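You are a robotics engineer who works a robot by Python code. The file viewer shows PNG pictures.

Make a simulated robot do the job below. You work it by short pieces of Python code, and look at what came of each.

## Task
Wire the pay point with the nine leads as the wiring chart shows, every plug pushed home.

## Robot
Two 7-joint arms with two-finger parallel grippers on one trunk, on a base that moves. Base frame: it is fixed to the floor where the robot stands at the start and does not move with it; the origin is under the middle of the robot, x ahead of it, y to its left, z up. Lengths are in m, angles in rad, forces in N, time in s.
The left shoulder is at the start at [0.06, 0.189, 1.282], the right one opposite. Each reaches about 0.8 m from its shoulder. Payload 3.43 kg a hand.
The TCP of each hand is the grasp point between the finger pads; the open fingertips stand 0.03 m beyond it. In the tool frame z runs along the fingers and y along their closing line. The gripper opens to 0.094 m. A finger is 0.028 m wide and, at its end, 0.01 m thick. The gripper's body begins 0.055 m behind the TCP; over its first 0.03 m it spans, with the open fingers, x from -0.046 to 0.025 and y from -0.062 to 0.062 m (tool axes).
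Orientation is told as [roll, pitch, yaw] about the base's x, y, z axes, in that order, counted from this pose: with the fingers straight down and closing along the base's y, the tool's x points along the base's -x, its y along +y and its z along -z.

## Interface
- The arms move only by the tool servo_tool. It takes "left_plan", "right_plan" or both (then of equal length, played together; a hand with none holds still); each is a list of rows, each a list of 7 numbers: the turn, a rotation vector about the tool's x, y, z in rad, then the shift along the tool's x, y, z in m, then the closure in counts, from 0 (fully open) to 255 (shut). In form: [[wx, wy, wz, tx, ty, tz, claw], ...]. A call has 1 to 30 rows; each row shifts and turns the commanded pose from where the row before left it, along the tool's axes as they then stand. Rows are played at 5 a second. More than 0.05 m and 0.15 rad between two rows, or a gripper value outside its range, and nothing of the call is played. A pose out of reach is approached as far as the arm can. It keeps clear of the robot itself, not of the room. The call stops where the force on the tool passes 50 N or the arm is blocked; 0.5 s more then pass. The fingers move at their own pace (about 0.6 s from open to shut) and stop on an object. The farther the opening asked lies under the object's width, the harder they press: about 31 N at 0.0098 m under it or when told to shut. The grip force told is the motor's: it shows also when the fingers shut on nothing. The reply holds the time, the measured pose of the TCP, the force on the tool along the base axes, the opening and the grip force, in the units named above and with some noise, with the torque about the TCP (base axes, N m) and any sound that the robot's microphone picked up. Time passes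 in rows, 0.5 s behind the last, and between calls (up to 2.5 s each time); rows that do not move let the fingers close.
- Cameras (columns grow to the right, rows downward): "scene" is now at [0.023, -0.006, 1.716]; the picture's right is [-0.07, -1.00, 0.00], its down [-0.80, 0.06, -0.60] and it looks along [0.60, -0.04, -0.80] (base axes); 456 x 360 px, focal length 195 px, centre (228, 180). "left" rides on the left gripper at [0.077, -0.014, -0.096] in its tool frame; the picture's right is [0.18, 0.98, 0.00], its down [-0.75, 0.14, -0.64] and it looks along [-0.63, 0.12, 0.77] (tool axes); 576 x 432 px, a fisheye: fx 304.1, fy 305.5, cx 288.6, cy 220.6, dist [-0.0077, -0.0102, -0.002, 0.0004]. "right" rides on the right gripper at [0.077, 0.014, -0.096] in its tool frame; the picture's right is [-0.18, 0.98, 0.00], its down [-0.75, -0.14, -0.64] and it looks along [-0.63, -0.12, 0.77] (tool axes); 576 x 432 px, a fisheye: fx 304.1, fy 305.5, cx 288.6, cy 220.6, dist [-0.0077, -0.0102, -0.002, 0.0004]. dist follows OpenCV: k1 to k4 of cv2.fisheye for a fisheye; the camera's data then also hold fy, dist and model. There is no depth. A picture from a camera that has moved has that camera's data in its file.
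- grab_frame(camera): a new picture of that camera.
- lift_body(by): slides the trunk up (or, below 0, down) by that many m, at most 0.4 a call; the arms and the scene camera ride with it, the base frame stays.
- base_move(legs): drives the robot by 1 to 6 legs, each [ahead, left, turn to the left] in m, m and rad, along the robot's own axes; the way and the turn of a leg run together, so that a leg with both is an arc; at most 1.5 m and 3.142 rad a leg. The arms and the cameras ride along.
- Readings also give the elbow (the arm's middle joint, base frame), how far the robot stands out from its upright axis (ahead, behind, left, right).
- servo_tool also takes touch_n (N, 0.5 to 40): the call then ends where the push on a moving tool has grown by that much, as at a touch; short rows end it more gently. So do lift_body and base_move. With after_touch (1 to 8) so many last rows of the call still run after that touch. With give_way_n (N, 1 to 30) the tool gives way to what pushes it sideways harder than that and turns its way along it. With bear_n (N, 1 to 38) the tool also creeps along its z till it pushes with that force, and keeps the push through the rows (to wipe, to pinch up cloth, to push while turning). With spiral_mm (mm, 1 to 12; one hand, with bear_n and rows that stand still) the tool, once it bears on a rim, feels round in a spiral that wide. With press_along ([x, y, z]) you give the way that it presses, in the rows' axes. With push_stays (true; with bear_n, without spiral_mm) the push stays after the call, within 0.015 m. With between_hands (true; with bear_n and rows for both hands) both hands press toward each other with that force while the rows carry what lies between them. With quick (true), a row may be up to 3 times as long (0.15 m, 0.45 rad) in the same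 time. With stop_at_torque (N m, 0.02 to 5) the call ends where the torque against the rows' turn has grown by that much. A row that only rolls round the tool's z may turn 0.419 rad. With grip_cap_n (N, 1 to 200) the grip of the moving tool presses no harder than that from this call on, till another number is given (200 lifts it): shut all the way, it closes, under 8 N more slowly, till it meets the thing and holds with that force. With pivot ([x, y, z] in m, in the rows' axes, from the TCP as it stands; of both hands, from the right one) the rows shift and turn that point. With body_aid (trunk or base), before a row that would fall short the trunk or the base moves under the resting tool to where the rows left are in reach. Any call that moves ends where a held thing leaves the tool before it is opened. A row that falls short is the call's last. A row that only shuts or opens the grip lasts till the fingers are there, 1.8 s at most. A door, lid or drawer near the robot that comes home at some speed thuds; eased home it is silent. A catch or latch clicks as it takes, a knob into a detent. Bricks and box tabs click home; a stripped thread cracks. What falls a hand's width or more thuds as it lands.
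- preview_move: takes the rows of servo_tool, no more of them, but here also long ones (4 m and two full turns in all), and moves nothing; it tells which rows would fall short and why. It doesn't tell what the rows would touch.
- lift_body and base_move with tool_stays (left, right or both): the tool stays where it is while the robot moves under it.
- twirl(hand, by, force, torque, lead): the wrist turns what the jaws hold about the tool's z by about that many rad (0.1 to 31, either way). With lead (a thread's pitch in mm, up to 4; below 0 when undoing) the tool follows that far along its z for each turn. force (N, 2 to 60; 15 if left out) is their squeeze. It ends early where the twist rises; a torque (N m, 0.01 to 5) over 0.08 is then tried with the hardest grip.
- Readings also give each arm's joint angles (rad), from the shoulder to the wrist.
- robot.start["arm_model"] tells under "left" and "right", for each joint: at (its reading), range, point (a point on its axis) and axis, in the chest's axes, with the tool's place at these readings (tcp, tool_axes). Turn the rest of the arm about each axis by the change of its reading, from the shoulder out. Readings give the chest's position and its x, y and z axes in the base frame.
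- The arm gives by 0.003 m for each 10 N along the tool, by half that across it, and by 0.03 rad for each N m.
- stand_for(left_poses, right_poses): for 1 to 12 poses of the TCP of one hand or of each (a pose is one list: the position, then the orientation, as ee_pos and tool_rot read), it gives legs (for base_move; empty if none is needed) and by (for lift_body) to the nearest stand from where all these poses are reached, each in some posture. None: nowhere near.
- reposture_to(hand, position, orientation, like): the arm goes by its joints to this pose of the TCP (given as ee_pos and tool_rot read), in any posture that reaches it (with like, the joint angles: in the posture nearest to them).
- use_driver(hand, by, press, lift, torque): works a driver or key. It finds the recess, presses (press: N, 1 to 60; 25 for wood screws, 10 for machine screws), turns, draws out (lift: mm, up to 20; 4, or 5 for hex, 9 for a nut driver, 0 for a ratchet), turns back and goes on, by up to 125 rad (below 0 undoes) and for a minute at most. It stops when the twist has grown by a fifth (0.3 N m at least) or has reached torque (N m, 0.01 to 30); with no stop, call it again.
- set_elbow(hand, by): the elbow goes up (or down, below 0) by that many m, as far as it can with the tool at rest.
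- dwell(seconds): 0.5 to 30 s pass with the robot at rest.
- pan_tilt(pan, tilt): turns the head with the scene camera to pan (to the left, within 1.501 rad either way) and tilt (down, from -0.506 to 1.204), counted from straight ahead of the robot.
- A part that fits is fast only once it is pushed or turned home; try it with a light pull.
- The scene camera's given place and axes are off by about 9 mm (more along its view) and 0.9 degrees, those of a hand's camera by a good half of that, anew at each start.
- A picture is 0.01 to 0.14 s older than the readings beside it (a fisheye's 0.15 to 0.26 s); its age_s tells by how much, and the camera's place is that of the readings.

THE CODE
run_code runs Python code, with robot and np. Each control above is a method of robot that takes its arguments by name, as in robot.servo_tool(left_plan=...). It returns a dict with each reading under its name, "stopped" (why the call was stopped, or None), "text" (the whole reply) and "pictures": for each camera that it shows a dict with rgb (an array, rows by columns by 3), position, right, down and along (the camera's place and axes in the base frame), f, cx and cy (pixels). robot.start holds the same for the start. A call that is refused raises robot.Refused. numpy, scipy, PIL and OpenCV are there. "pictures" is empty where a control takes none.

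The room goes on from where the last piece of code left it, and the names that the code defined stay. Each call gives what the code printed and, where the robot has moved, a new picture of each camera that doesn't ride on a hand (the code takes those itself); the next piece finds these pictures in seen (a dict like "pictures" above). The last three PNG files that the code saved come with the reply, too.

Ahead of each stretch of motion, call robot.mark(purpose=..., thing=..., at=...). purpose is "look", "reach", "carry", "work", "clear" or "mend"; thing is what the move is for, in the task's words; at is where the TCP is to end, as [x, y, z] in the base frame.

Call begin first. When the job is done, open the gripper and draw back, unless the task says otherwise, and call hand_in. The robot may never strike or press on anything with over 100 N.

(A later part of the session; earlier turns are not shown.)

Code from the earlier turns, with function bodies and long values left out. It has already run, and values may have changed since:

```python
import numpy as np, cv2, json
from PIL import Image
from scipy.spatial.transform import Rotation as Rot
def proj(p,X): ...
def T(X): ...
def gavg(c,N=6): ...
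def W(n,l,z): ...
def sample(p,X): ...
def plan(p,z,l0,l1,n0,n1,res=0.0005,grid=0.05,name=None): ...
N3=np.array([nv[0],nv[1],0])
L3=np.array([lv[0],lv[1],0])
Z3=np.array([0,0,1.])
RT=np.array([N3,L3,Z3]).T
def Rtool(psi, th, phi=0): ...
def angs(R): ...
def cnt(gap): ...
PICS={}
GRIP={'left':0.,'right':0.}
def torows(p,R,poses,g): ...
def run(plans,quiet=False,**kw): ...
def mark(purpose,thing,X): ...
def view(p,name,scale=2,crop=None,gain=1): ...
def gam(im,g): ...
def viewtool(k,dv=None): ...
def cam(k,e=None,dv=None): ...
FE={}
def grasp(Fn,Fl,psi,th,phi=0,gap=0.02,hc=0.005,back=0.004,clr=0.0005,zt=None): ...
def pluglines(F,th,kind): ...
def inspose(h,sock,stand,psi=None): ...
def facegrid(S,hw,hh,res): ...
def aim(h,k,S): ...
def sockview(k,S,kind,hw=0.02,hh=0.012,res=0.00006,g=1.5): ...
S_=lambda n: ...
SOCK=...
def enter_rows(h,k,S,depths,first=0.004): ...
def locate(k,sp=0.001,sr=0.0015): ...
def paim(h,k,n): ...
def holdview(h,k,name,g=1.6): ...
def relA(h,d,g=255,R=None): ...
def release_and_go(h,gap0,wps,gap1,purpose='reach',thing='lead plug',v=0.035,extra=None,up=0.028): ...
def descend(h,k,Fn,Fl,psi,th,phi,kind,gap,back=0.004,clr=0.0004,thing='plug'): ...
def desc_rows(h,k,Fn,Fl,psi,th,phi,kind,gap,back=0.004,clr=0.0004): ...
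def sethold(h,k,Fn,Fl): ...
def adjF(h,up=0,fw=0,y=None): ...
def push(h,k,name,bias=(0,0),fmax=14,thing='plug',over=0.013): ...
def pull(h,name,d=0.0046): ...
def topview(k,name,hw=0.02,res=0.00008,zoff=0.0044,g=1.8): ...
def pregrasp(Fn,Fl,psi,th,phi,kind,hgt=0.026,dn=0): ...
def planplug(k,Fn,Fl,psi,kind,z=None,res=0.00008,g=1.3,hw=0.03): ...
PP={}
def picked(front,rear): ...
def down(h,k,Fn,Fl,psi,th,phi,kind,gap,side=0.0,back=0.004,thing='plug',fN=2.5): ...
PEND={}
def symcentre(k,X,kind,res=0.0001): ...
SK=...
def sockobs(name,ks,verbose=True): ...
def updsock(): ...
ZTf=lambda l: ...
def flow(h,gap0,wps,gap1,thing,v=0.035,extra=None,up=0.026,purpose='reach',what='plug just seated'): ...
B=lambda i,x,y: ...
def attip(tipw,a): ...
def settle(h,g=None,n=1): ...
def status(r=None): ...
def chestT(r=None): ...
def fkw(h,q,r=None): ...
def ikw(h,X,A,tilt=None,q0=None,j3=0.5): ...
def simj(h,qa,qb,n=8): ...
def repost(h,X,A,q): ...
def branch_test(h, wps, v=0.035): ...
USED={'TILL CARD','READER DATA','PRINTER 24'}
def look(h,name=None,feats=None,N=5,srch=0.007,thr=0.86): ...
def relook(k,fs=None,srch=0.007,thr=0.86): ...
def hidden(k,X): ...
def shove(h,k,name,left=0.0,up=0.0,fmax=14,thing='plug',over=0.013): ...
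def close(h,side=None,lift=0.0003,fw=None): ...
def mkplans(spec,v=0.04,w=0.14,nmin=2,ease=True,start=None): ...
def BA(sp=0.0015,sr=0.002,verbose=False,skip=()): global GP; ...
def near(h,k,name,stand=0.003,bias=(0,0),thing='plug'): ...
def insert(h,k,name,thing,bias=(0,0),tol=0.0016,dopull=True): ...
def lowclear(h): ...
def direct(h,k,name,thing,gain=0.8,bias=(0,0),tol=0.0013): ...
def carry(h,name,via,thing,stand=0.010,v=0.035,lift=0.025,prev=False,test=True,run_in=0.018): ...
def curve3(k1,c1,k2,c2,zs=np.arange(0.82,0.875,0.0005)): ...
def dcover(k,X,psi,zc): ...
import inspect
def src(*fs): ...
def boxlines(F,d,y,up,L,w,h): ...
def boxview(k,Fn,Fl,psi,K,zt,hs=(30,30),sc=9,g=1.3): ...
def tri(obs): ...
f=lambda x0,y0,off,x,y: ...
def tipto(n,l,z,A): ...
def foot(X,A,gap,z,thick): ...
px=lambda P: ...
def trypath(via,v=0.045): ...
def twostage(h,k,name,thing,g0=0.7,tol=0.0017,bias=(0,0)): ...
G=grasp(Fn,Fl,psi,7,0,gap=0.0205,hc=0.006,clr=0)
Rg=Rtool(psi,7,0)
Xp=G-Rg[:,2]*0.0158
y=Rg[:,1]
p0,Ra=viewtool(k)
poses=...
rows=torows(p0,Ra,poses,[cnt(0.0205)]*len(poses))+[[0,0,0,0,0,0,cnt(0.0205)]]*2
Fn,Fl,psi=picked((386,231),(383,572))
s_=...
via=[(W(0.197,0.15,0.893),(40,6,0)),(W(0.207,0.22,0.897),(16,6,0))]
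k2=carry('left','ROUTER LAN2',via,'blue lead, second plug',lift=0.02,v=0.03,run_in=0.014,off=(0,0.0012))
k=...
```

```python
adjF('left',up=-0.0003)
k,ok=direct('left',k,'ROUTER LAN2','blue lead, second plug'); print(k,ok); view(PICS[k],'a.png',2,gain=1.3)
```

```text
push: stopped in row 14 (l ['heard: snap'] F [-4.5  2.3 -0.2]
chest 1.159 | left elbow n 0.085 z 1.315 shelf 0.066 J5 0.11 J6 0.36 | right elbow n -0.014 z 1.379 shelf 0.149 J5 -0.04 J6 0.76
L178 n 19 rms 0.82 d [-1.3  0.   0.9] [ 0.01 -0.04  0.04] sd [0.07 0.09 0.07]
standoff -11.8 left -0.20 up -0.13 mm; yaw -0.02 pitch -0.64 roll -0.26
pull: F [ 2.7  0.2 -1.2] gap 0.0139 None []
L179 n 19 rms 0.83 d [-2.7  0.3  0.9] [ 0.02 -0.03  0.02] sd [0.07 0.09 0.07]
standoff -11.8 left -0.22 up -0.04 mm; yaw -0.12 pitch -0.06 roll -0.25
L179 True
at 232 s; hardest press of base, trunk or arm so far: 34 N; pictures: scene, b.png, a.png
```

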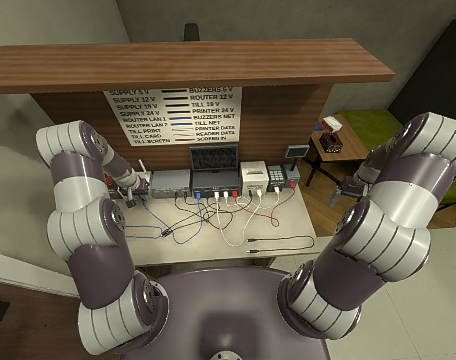

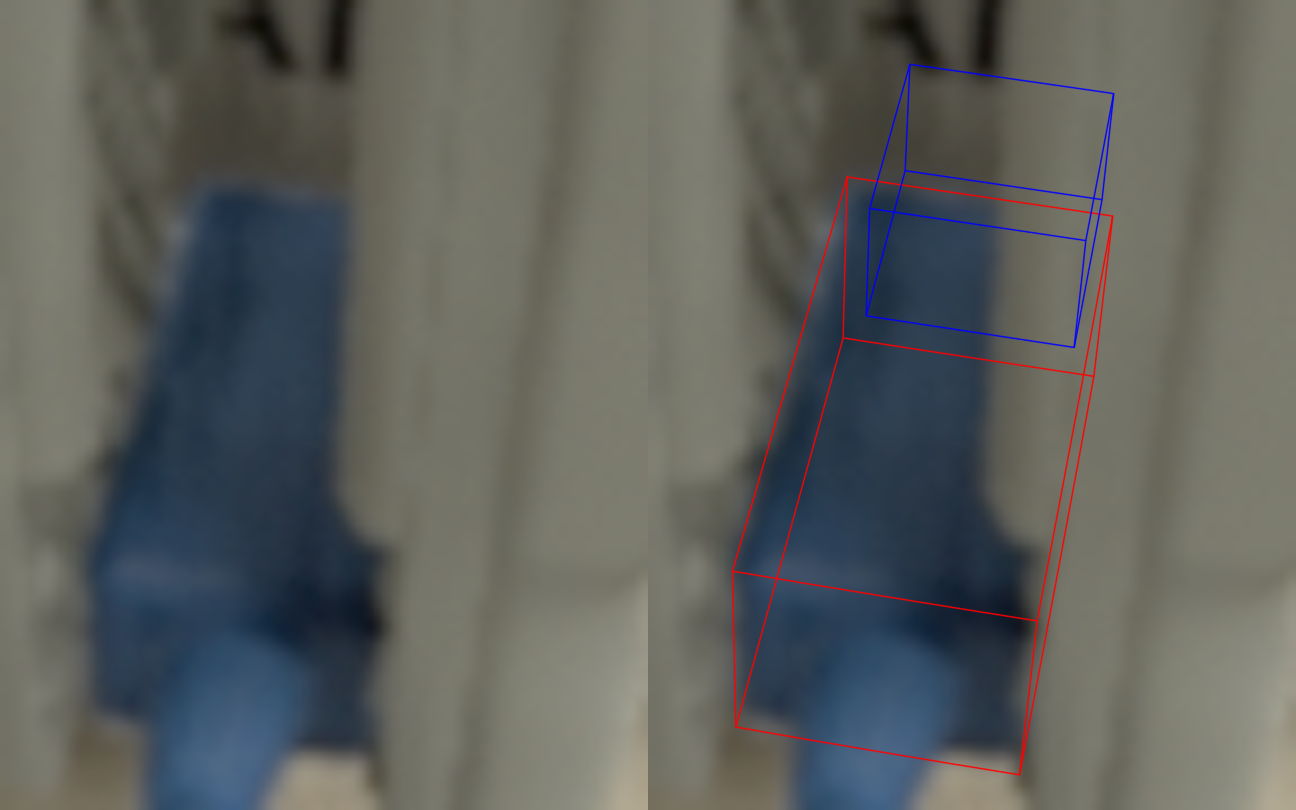

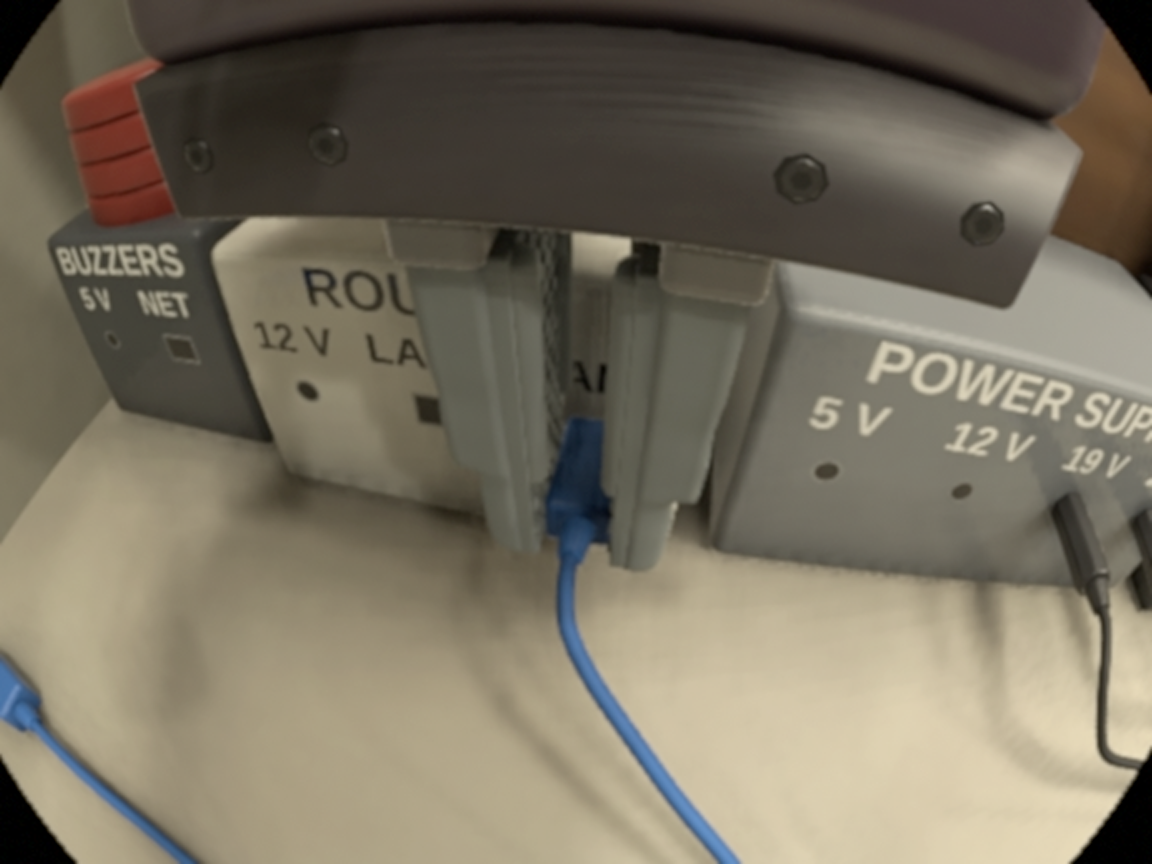

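```python
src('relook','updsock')
for nm,f_ in FE.items():
    if T(f_['X'])[1]>0.14:
        e=(proj(cam('L179'),f_['X'])-f_['obs']['L179']).round(1) if 'L179' in f_['obs'] else None
        print(nm,T(f_['X']).round(4),f_['pl'],f_.get('fixed'),len(f_['obs']),f_['ref'],e)
ps=gavg('scene',10); plan(ps,0.825,0.34,-0.14,-0.02,0.31,0.0004,name='a.png');
```

```text
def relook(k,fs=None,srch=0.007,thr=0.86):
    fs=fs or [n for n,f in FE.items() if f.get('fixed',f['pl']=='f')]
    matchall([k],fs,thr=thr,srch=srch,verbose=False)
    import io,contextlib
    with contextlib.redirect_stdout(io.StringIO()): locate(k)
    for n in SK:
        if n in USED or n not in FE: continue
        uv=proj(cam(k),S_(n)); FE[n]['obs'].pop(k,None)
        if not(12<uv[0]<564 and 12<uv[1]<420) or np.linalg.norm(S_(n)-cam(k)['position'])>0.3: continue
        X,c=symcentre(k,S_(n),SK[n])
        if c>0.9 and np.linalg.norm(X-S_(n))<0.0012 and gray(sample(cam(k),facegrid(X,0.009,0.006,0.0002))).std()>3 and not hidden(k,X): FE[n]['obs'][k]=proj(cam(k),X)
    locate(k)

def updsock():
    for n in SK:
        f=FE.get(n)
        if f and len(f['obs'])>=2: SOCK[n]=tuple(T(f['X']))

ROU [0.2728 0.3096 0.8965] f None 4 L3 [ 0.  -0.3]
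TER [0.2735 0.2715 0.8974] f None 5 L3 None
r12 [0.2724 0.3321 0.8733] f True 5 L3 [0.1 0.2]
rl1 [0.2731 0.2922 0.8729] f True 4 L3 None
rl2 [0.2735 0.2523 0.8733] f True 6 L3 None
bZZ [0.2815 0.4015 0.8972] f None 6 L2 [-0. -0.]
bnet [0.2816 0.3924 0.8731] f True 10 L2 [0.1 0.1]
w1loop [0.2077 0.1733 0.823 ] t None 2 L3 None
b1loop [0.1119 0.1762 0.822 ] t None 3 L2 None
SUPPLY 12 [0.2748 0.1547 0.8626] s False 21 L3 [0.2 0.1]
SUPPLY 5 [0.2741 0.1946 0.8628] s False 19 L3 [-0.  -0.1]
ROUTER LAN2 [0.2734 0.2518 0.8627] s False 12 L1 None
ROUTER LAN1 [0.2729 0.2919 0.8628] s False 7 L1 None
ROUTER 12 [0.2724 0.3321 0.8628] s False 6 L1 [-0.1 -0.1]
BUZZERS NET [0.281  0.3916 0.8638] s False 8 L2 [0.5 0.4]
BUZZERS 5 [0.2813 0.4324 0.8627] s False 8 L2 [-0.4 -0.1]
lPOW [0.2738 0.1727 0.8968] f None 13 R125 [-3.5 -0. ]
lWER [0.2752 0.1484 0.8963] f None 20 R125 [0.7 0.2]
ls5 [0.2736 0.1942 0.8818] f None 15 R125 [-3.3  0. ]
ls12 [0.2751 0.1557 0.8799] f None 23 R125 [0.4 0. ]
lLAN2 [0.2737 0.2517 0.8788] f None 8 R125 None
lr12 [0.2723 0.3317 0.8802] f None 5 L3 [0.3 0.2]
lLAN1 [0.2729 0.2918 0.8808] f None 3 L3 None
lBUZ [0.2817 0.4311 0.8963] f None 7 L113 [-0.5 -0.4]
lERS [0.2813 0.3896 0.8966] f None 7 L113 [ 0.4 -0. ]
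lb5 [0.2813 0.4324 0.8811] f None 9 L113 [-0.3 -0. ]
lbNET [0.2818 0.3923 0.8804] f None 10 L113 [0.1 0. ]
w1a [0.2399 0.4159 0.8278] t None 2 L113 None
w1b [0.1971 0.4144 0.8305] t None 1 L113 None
at 232 s; hardest press of base, trunk or arm so far: 34 N; pictures: a.png
```

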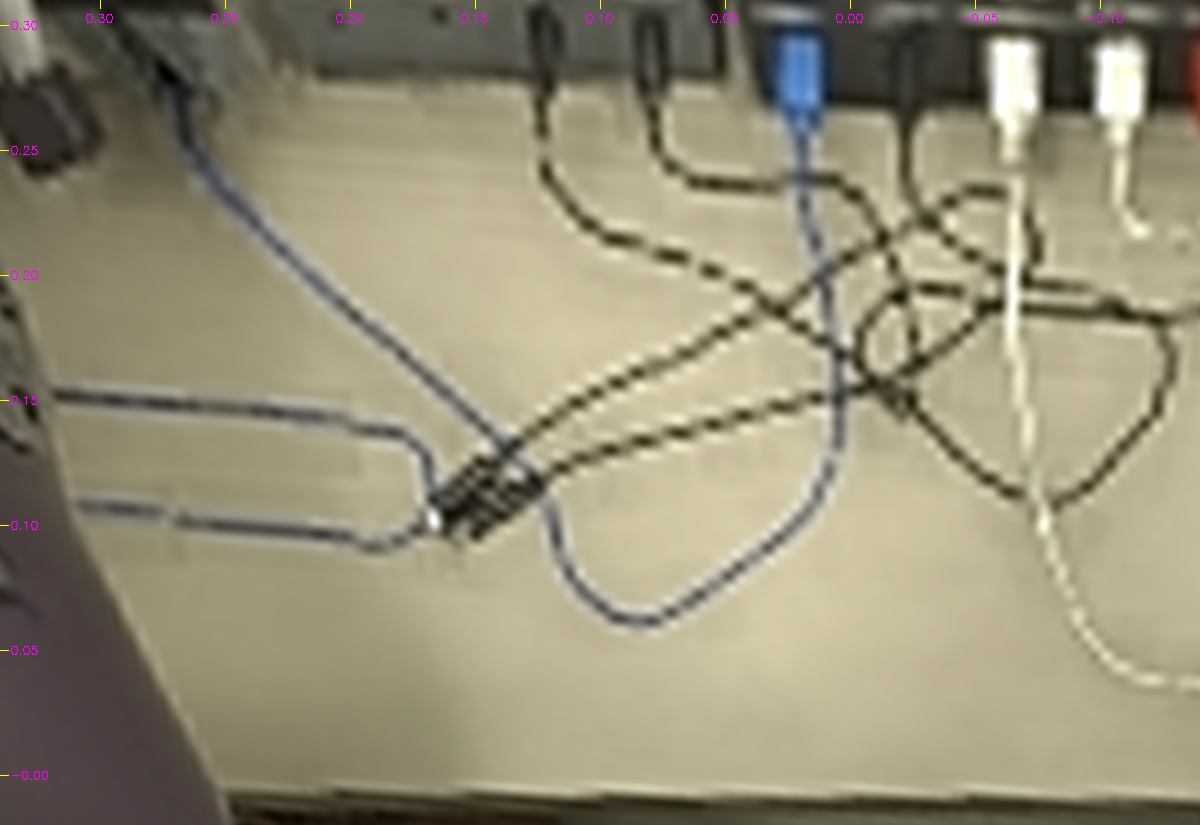

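```python
old={n:np.array(SOCK[n]) for n in SK}
for nm in ['w1loop','b1loop','w1a','w1b']:
    print(nm,list(FE[nm]['obs']))
for nm in ['lPOW','ls5']: print(nm,list(FE[nm]['obs']))
BA()
for n in SK:
    if n not in USED: print(n,np.round(SOCK[n],4),((np.array(SOCK[n])-old[n])*1000).round(2),len(FE[n]['obs']))
for nm in ['lPOW','ls5']: print(nm,T(FE[nm]['X']).round(4))
paim('left','L179','ROUTER LAN2')
Image.fromarray(np.vstack([np.hstack([sockview(kk,S_(n),SK[n],hw=0.012,hh=0.009) for n in ['BUZZERS 5','BUZZERS NET','ROUTER 12','SUPPLY 5']]) for kk in ['L177','L179']]+[np.hstack([sockview(kk,S_(n),SK[n],hw=0.012,hh=0.009) for kk,n in [('L159','BUZZERS 5'),('L159','BUZZERS NET'),('L166','SUPPLY 12'),('L179','SUPPLY 12')]])])).save('a.png')
```

```text
w1loop ['L3', 'L2']
b1loop ['L2', 'L1', 'R0']
w1a ['L113', 'L1']
w1b ['L113']
lPOW ['R125', 'R126', 'R127', 'R128', 'R145', 'R146', 'R147', 'R148', 'R155', 'L166', 'L177', 'L178', 'L179']
ls5 ['R125', 'R126', 'R127', 'R128', 'R145', 'R146', 'R147', 'R148', 'R155', 'L166', 'L169', 'L170', 'L177', 'L178', 'L179']
BA rms 0.068 bad []
left [-0.03  0.04 -0.28] [-5.3  2.5  9.7]
right [0.06 0.27 0.23] [ 3.4  2.5 -0.3]
SUPPLY 12 [0.2754 0.1548 0.8625] [ 0.63  0.04 -0.18] 21
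SUPPLY 5 [0.275  0.1948 0.8625] [ 0.91  0.14 -0.33] 19
ROUTER LAN1 [0.2738 0.292  0.8626] [ 0.9   0.07 -0.19] 7
ROUTER 12 [0.2736 0.3322 0.8624] [ 1.15  0.11 -0.47] 6
BUZZERS NET [0.2831 0.3923 0.8624] [ 2.01  0.7  -1.42] 8
BUZZERS 5 [0.2825 0.4323 0.8624] [ 1.14 -0.05 -0.27] 8
lPOW [0.2755 0.174  0.8956]
ls5 [0.2752 0.1956 0.8805]
standoff -11.8 left -0.18 up -0.11 mm; yaw -0.19 pitch -0.08 roll -0.30
at 232 s; hardest press of base, trunk or arm so far: 34 N; pictures: a.png
```

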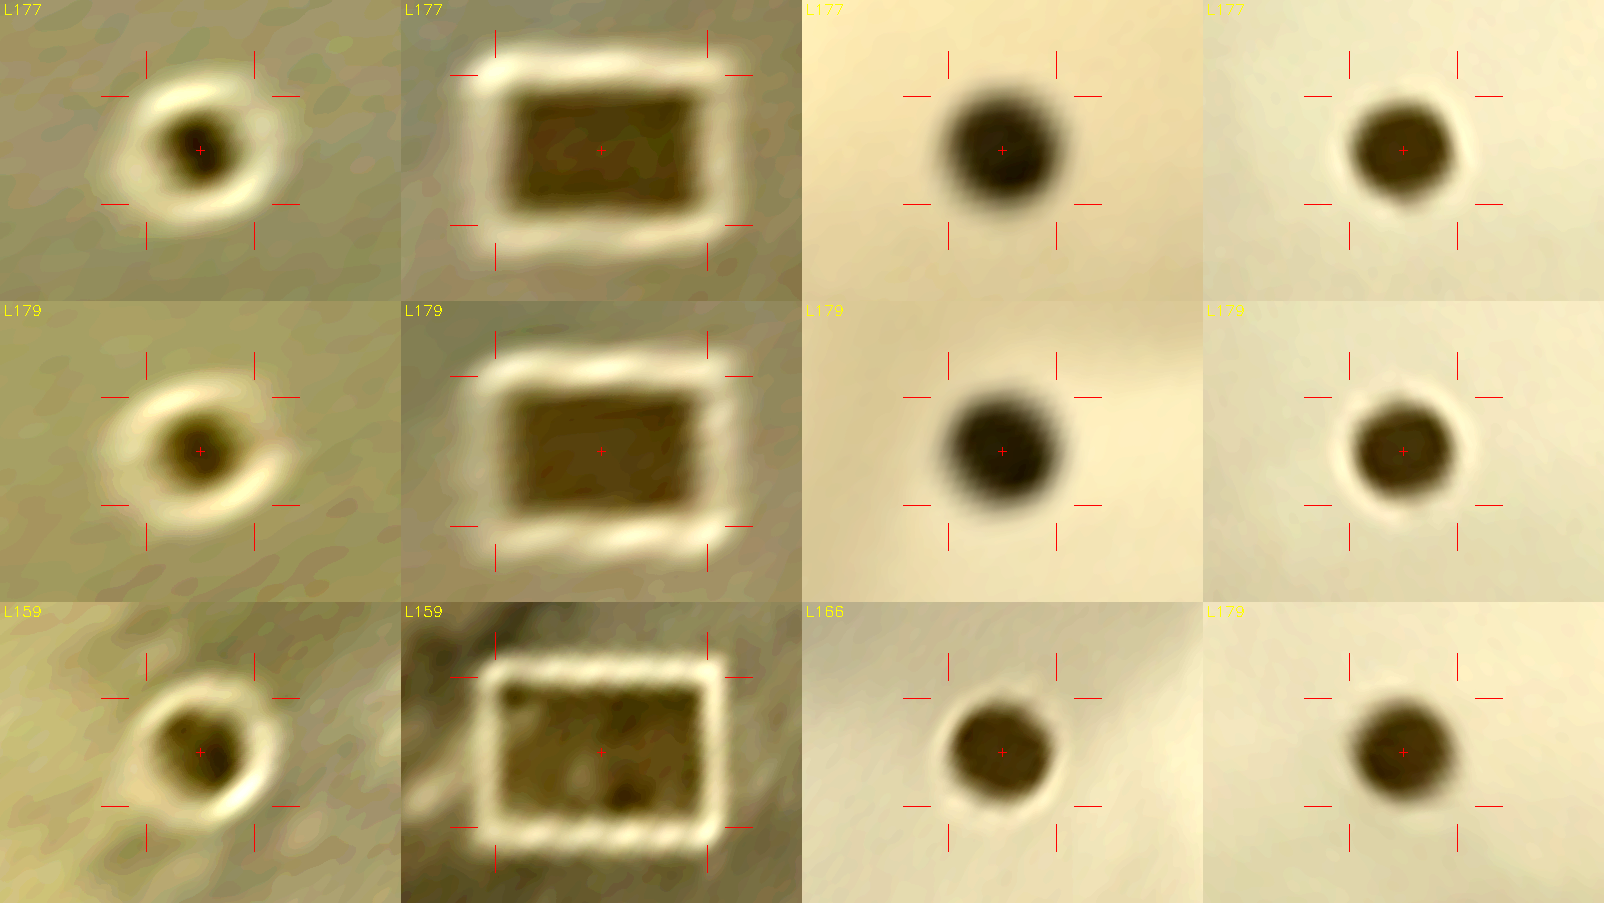

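```python
ZT=ZTf(0.15)-0.0005
Fn,Fl,psi=0.097,0.158,122
X,A=pregrasp(Fn,Fl,psi,5,9,'dc',hgt=0.036); print(T(X))
wps=[(W(0.222,0.238,0.928),(35,5,2)),(W(0.165,0.18,0.92),(92,5,7)),(X,A)]
bt=branch_test('left',wps); print(bt)
if 'every row' in bt[1]:
    r=flow('left',0.0225,wps,0.0195,'black lead, first plug',v=0.035,what='blue plug in ROUTER LAN 2')
    if r:
        status(); k=look('left'); view(PICS[k],'a.png',2,gain=1.3); Image.fromarray(planplug(k,Fn,Fl,psi,'dc',z=ZT+0.0055,hw=0.04)).save('b.png')
```

```text
[0.1181 0.1432 0.8895]
(17, 'left hand would fall short: row 18 (row 18: joint 6 at its end (1 is at the shoulder); short by 0.013 m and 0.0 rad; another posture of the arm reaches the last pose; wit')
at 232 s; hardest press of base, trunk or arm so far: 34 N; pictures: scene
```

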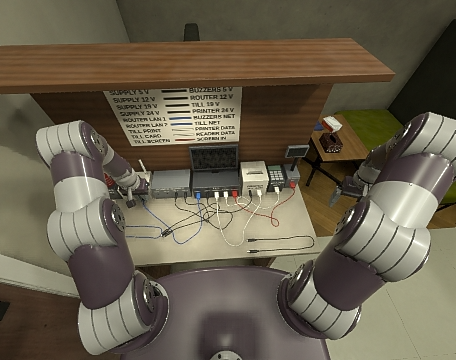

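```python
r=flow('left',0.0225,wps,0.0195,'black lead, first plug',v=0.035,what='blue plug in ROUTER LAN 2')
if r:
    status(); k=look('left'); view(PICS[k],'a.png',2,gain=1.3); Image.fromarray(planplug(k,Fn,Fl,psi,'dc',z=ZT+0.0055,hw=0.04)).save('b.png')
```

```text
opened: gap 0.0229 F [0.3, 0.0, -0.3] None
left pos [0.1155 0.145  0.8891] ang [121.9   5.2   9. ] F [ 0.3 -0.1 -0.8] gap 0.0229 grip 0.0 q [0.106, 0.644, 0.304, 2.011, -0.033, 0.363, 2.051]
t 236.7 stopped None ["left joints allow a turn about the tool's z of: [5.061, -0.873]", 'hardest press of base, trunk or arm so far: 34 N', 'stops so far: 1']
chest z 1.1589
chest 1.159 | left elbow n 0.070 z 1.354 shelf 0.067 J5 -0.03 J6 0.36 | right elbow n -0.014 z 1.379 shelf 0.149 J5 -0.04 J6 0.76
no features
at 237 s; hardest press of base, trunk or arm so far: 34 N; pictures: scene, a.png, b.png
```

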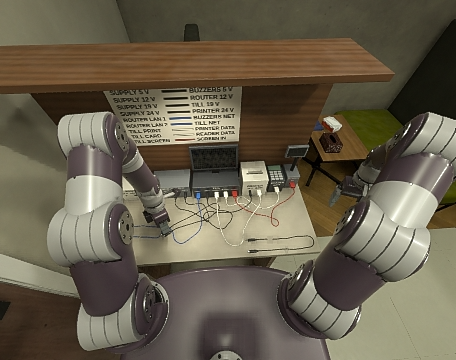

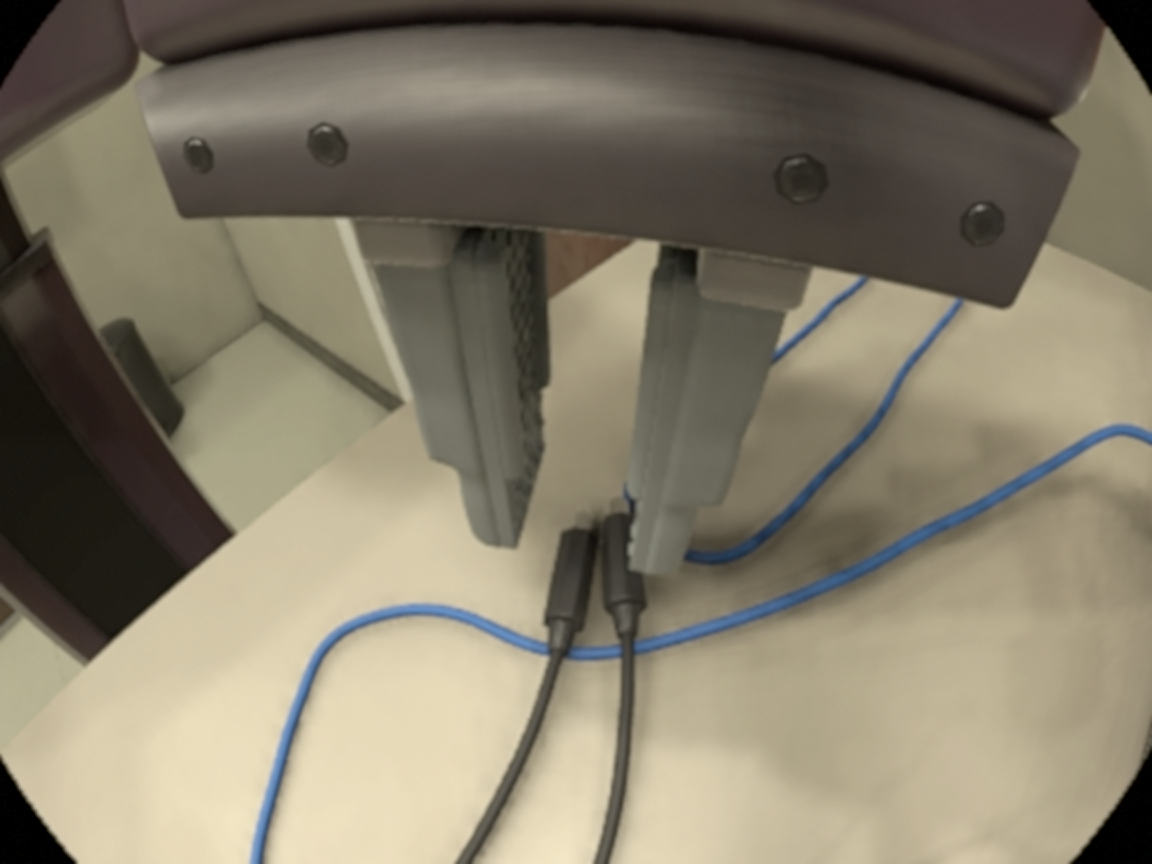

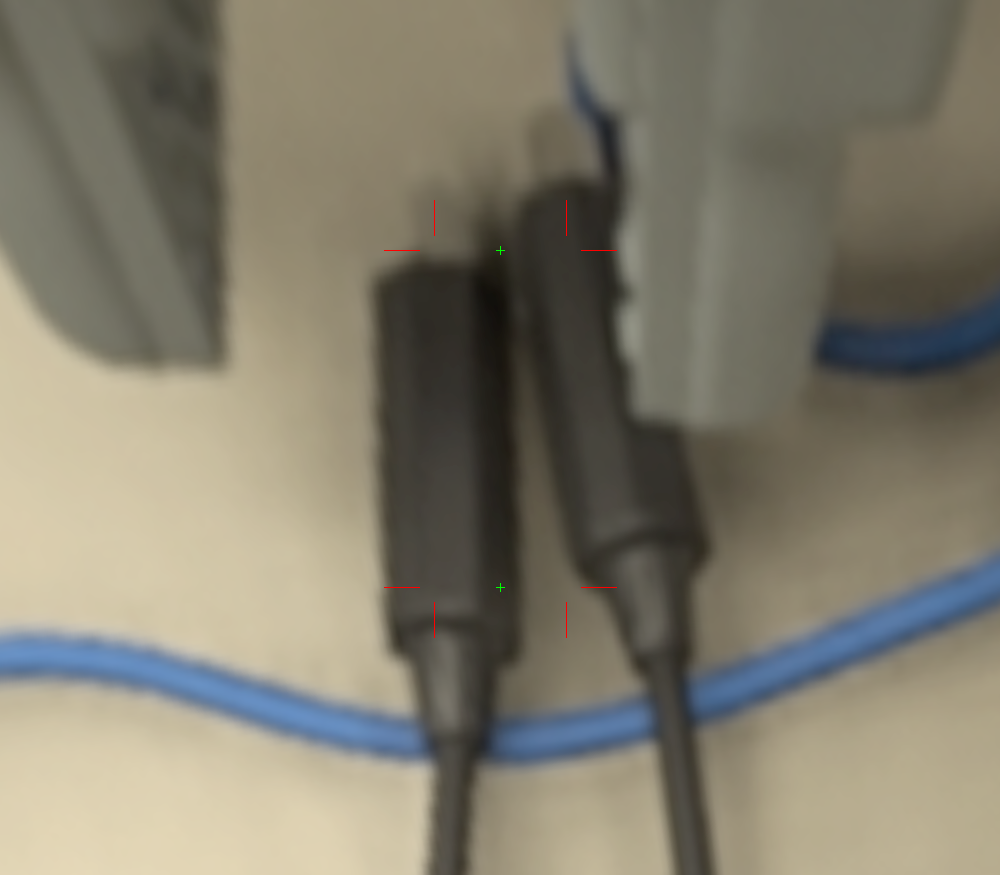

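```python
ZT=0.8215
_=planplug(k,0.097,0.158,122,'dc',z=0.8207+0.003*0.15-0.0005+0.0055,hw=0.04)
Fn,Fl,psi=picked((580,222),(643,566)); Fb=picked((444,296),(455,645))
a_=np.cos(np.deg2rad(psi))*N3+np.sin(np.deg2rad(psi))*L3; y_=np.cross(Z3,a_)
def fpose(front,yL,gap,z,th,phi=0,ps=None):
    # finger's front edge 'front' behind F, left finger's inner face at yL, lowest tip edge z over the counter
    ps=psi if ps is None else ps
    R=Rtool(ps,th,phi); tip=W(Fn,Fl,ZT+z+0.014*np.sin(np.deg2rad(th)))-a_*(front+0.014)+y_*(yL-gap/2)
    return tip-0.03*R[:,2],R
gap=0.0229
p0,Ra=viewtool(k)
X1,R1=fpose(0.042,0.0042,gap,0.012,3); rv=Rot.from_matrix(Ra.T@R1).as_rotvec()
poses=[(p0+(X1-p0)*f_+Z3*0.004*np.sin(np.pi*f_),Ra@Rot.from_rotvec(rv*min(1,f_*1.15)).as_matrix()) for f_ in (0.25,0.55,0.85,1.0)]
rows=torows(p0,Ra,poses,[GRIP['left']]*4)+[[0,0,0,0,0,0,GRIP['left']]]*2
print(robot.preview_move(left_plan=rows)['text'][:100])
mark('reach','black lead, first plug',fpose(0.004,0.02,0.0195,0.0005,6)[0])
r=run({'left_plan':rows}); status()
k=look('left'); view(PICS[k],'a.png',2,gain=1.3)
im=planplug(k,Fn,Fl,psi,'dc',z=ZT+0.0055,hw=0.04); im=np.vstack([im,gam(sample(cam(k),PP['Fp']-np.arange(-0.04,0.04,0.00008)[None,:,None]*PP['y']-np.arange(0.05,0.085,0.00008)[:,None,None]*PP['a']),1.3)])
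p,R=viewtool(k)
for q in foot(p,tuple(angs(R)),gap,ZT+0.0055,0.01):
    d=np.array([W(*x)-PP['Fp'] for x in q]); cv2.polylines(im,[np.c_[PP['cx']-d@PP['y']/PP['res'],PP['cy']-d@PP['a']/PP['res']].round().astype(np.int32)],True,(255,0,0),1)
Image.fromarray(im).save('b.png'); print(T(p)-T(X1))
```

```text
F [0.1012 0.1633 0.8261] psi 132.4 len 0.028
F [0.0952 0.1525 0.8261] psi 123.8 len 0.0279
every row is in reach
left pos [0.146  0.1253 0.865 ] ang [132.4   3.   -0.2] F [-0.4 -0.4  0.2] gap 0.0229 grip 0.0 q [0.017, 0.672, 0.372, 1.95, -0.236, 0.183, 2.529]
t 238.0 stopped None ["left joints allow a turn about the tool's z of: [5.585, -0.524]", 'hardest press of base, trunk or arm so far: 34 N', 'stops so far: 1']
chest 1.159 | left elbow n 0.076 z 1.333 shelf 0.066 J5 -0.24 J6 0.18 | right elbow n -0.014 z 1.379 shelf 0.149 J5 -0.04 J6 0.76
no features
[ 0.0008 -0.0001  0.0013]
at 238 s; hardest press of base, trunk or arm so far: 34 N; pictures: scene, a.png, b.png
```

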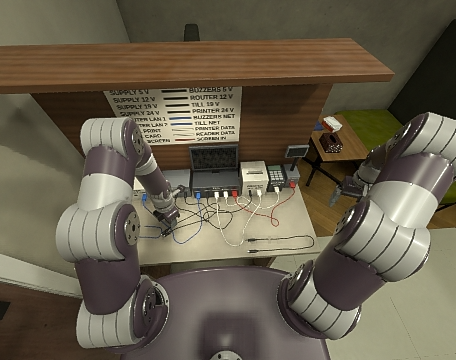

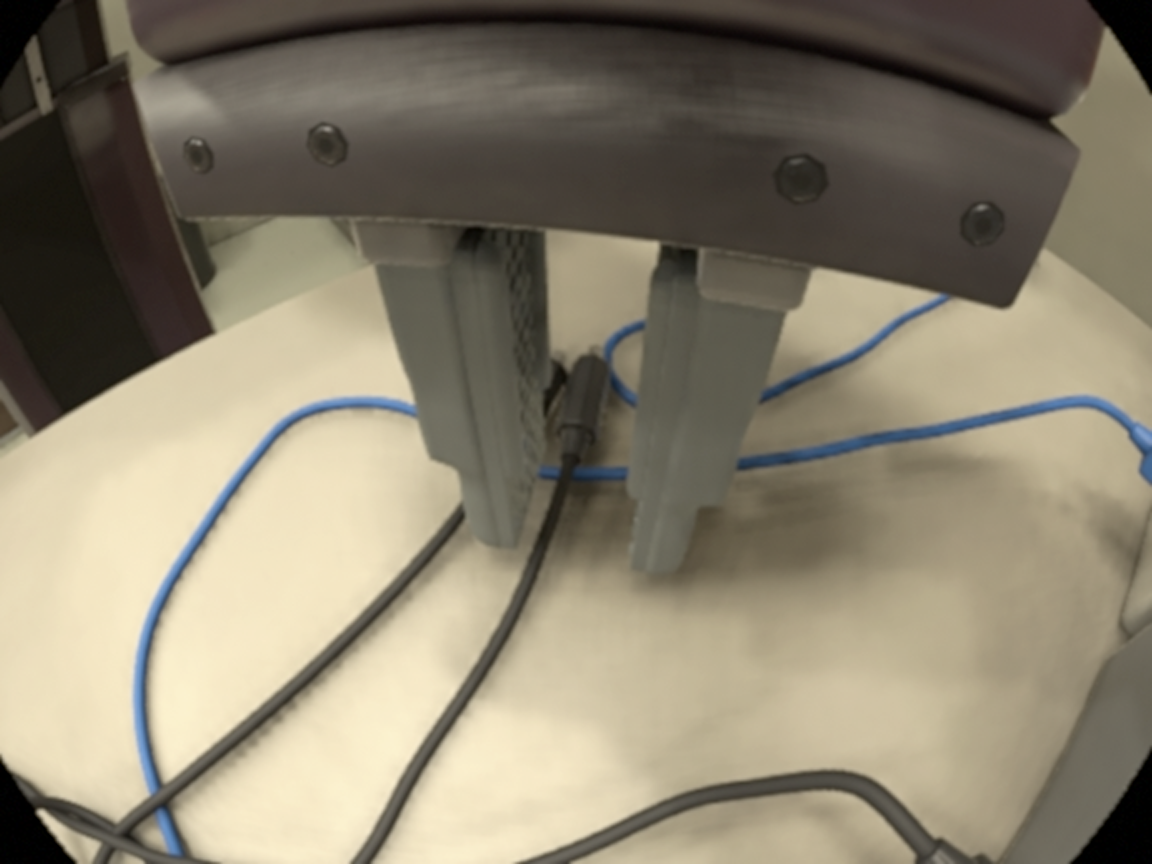

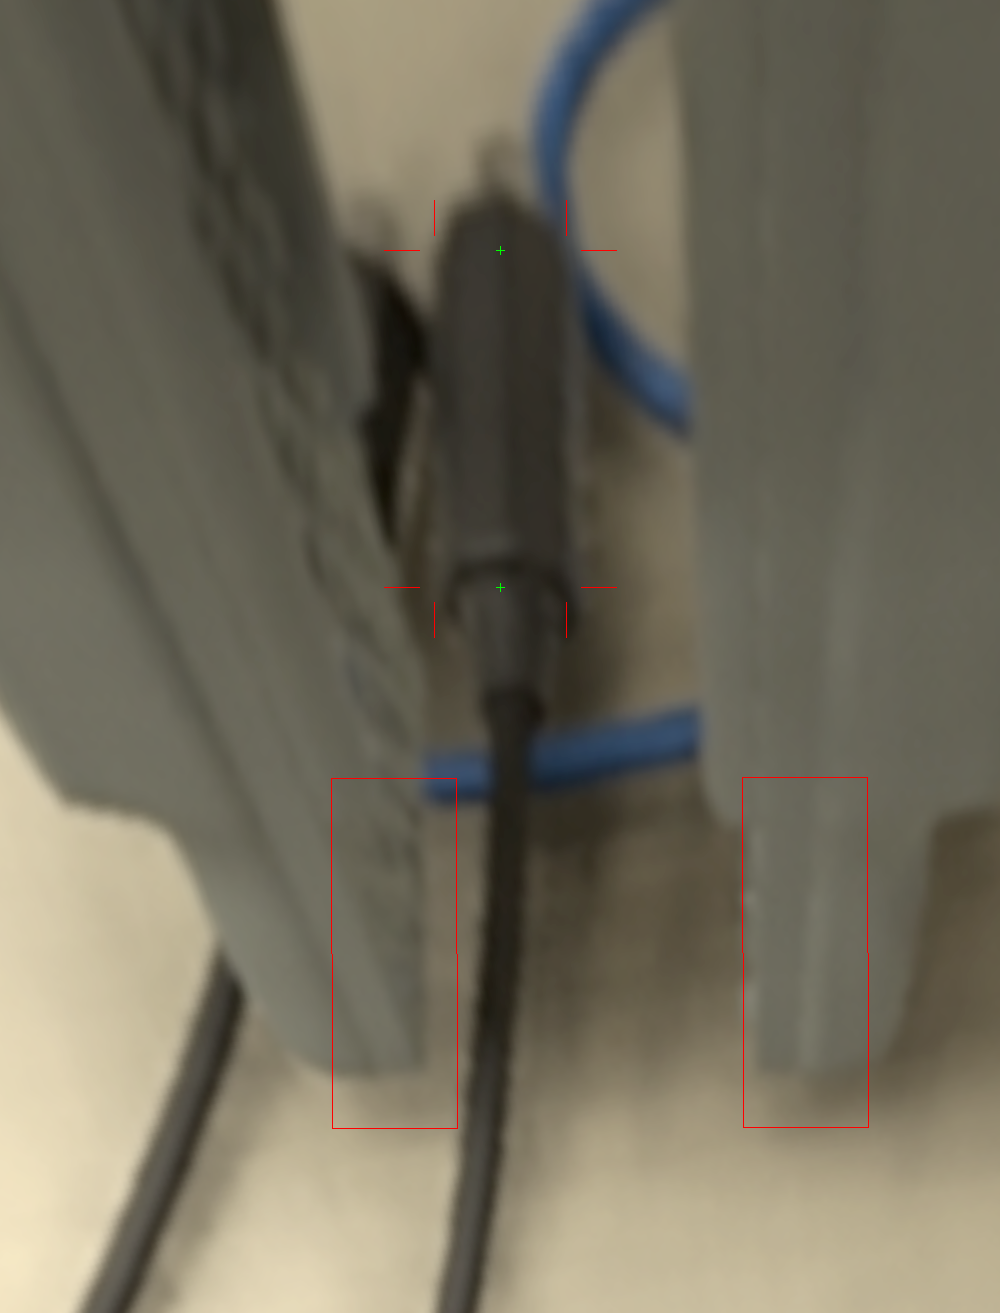

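```python
p0,Ra=viewtool(k)
seq=[(0.040,0.0046,0.008,3),(0.038,0.005,0.0045,3),(0.037,0.009,0.0042,3),(0.034,0.014,0.004,3),(0.026,0.0158,0.004,3),(0.016,0.0162,0.0038,4),(0.008,0.019,0.0036,5),(0.005,0.023,0.0036,6),(0.004,0.0262,0.0036,6)]
poses=[fpose(f_,yl,gap,z_,t_,phi=0) for f_,yl,z_,t_ in seq]
rows=torows(p0,Ra,poses,[GRIP['left']]*len(poses))+[[0,0,0,0,0,0,GRIP['left']]]*2
print(robot.preview_move(left_plan=rows)['text'][:100])
mark('reach','black lead, first plug',poses[-1][0])
r=run({'left_plan':rows},touch_n=8); status()
k=look('left'); view(PICS[k],'a.png',2,gain=1.3)
Fq=T(W(Fn,Fl,0)+y_*0.009)
Image.fromarray(planplug(k,Fq[0],Fq[1],psi,'dc',z=ZT+0.0055,hw=0.045)).save('b.png'); print(T(viewtool(k)[0])-T(poses[-1][0]))
```

```text
every row is in reach
left pos [0.1065 0.1371 0.8562] ang [132.5   6.2   0.1] F [0.5 0.3 0.2] gap 0.0229 grip 0.0 q [0.035, 0.538, 0.623, 1.908, -0.52, 0.164, 2.798]
t 240.9 stopped None ["left joints allow a turn about the tool's z of: [6.283, -0.349]", 'hardest press of base, trunk or arm so far: 34 N', 'stops so far: 1']
chest 1.159 | left elbow n 0.067 z 1.326 shelf 0.078 J5 -0.52 J6 0.16 | right elbow n -0.014 z 1.379 shelf 0.149 J5 -0.04 J6 0.76
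no features
[ 0.0013  0.0002 -0.0015]
at 241 s; hardest press of base, trunk or arm so far: 34 N; pictures: scene, a.png, b.png
```

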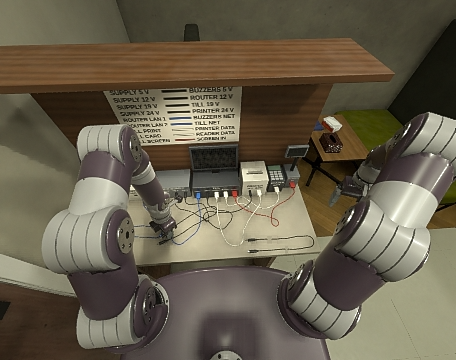

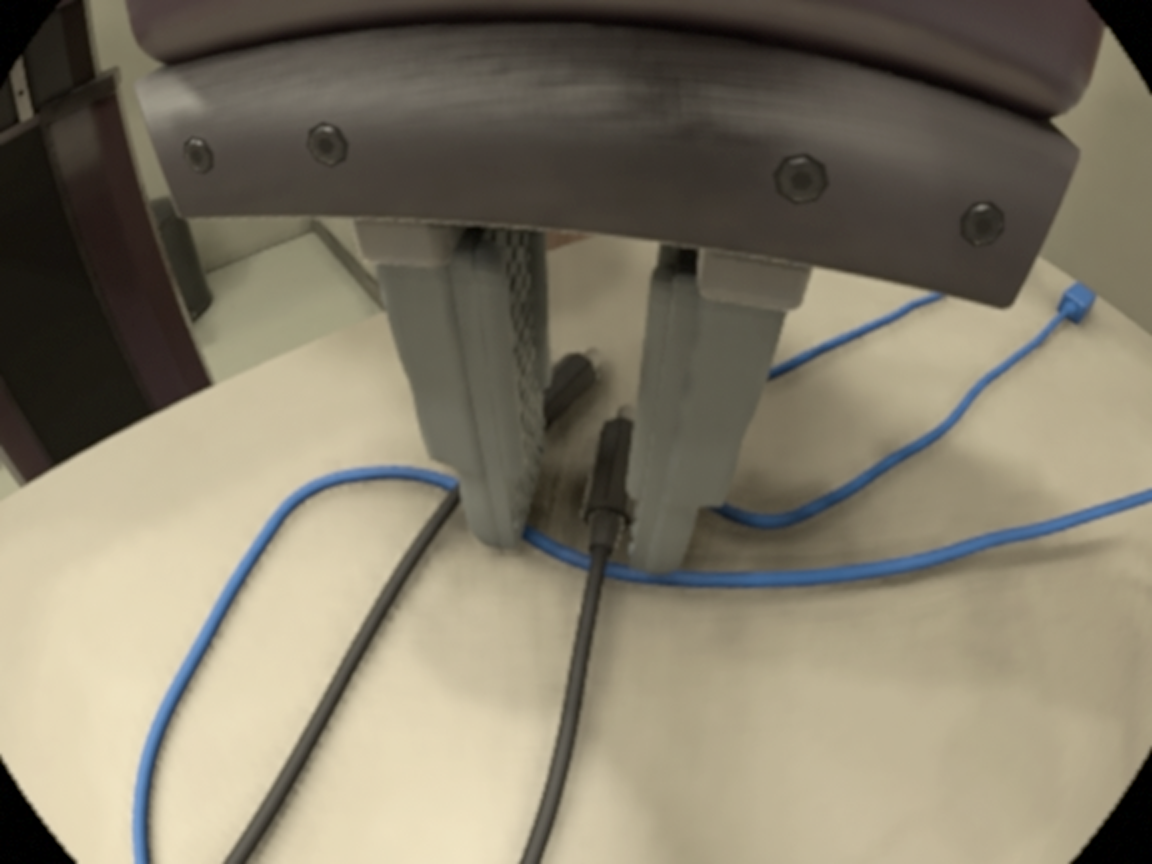

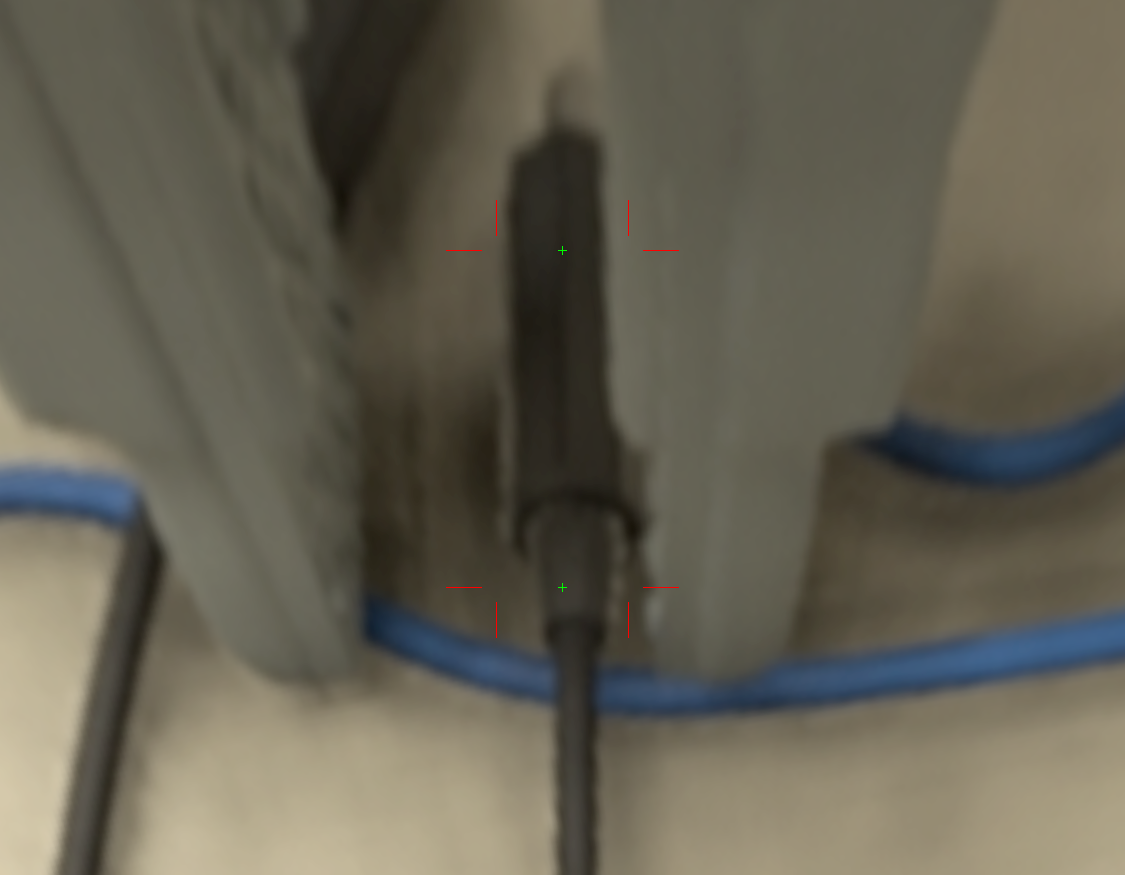

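```python
Fn,Fl,psi=picked((573,178),(576,526))
th=6; gap=0.0165
G=grasp(Fn,Fl,psi,th,0,gap=gap,hc=0.00525,back=0.003,clr=0.0); Rg=Rtool(psi,th,0)
p0,Ra=viewtool(k); dz=(p0-G)[2]; print('dz',dz)
poses=[(p0+(G+Z3*dz-p0)*0.6,Rg),(G+Z3*dz,Rg)]+[(G+Z3*(dz-0.0013*i),Rg) for i in range(1,6)]
rows=torows(p0,Ra,poses,[cnt(gap)]*len(poses))
print(robot.preview_move(left_plan=rows)['text'][:100])
mark('reach','black lead, first plug',G)
r=run({'left_plan':rows},touch_n=2.5,quiet=True); print(r['stopped'],r['left_ft_force'],r['left_joint angles'])
PEND['left']=dict(Fn=Fn,Fl=Fl,psi=psi,th=th,phi=0,kind='dc',G=G,side=0,back=0.003)
k=look('left'); PEND['left']['k']=k; print((RT.T@(viewtool(k)[0]-G)*1000).round(1))
view(PICS[k],'a.png',2,gain=1.3)
if lowclear('left')<0.003: k=close('left'); view(PICS[k],'a.png',2,gain=1.3)
```

```text
F [0.0914 0.1621 0.827 ] psi 132.9 len 0.0278
dz 0.002083957178445228
every row is in reach
stopped in row 5 (left hand): the force on the tool changed by as much as was asked; the commanded pose now lies on the row's line, as far along as the tool got [0.3, -0.7, 2.0] [0.077, 0.553, 0.604, 1.918, -0.506, 0.154, 2.749]
no features
[0.1 1.  2.1]
fw 0.0 side 0.0 gap 0.0105 grip 31.3 F [0.3, -0.6, 2.3] None
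no features
vision-nominal: fw -0.1 up -1.8 side 0.3
at 243 s; hardest press of base, trunk or arm so far: 34 N; pictures: scene, b.png, a.png
```

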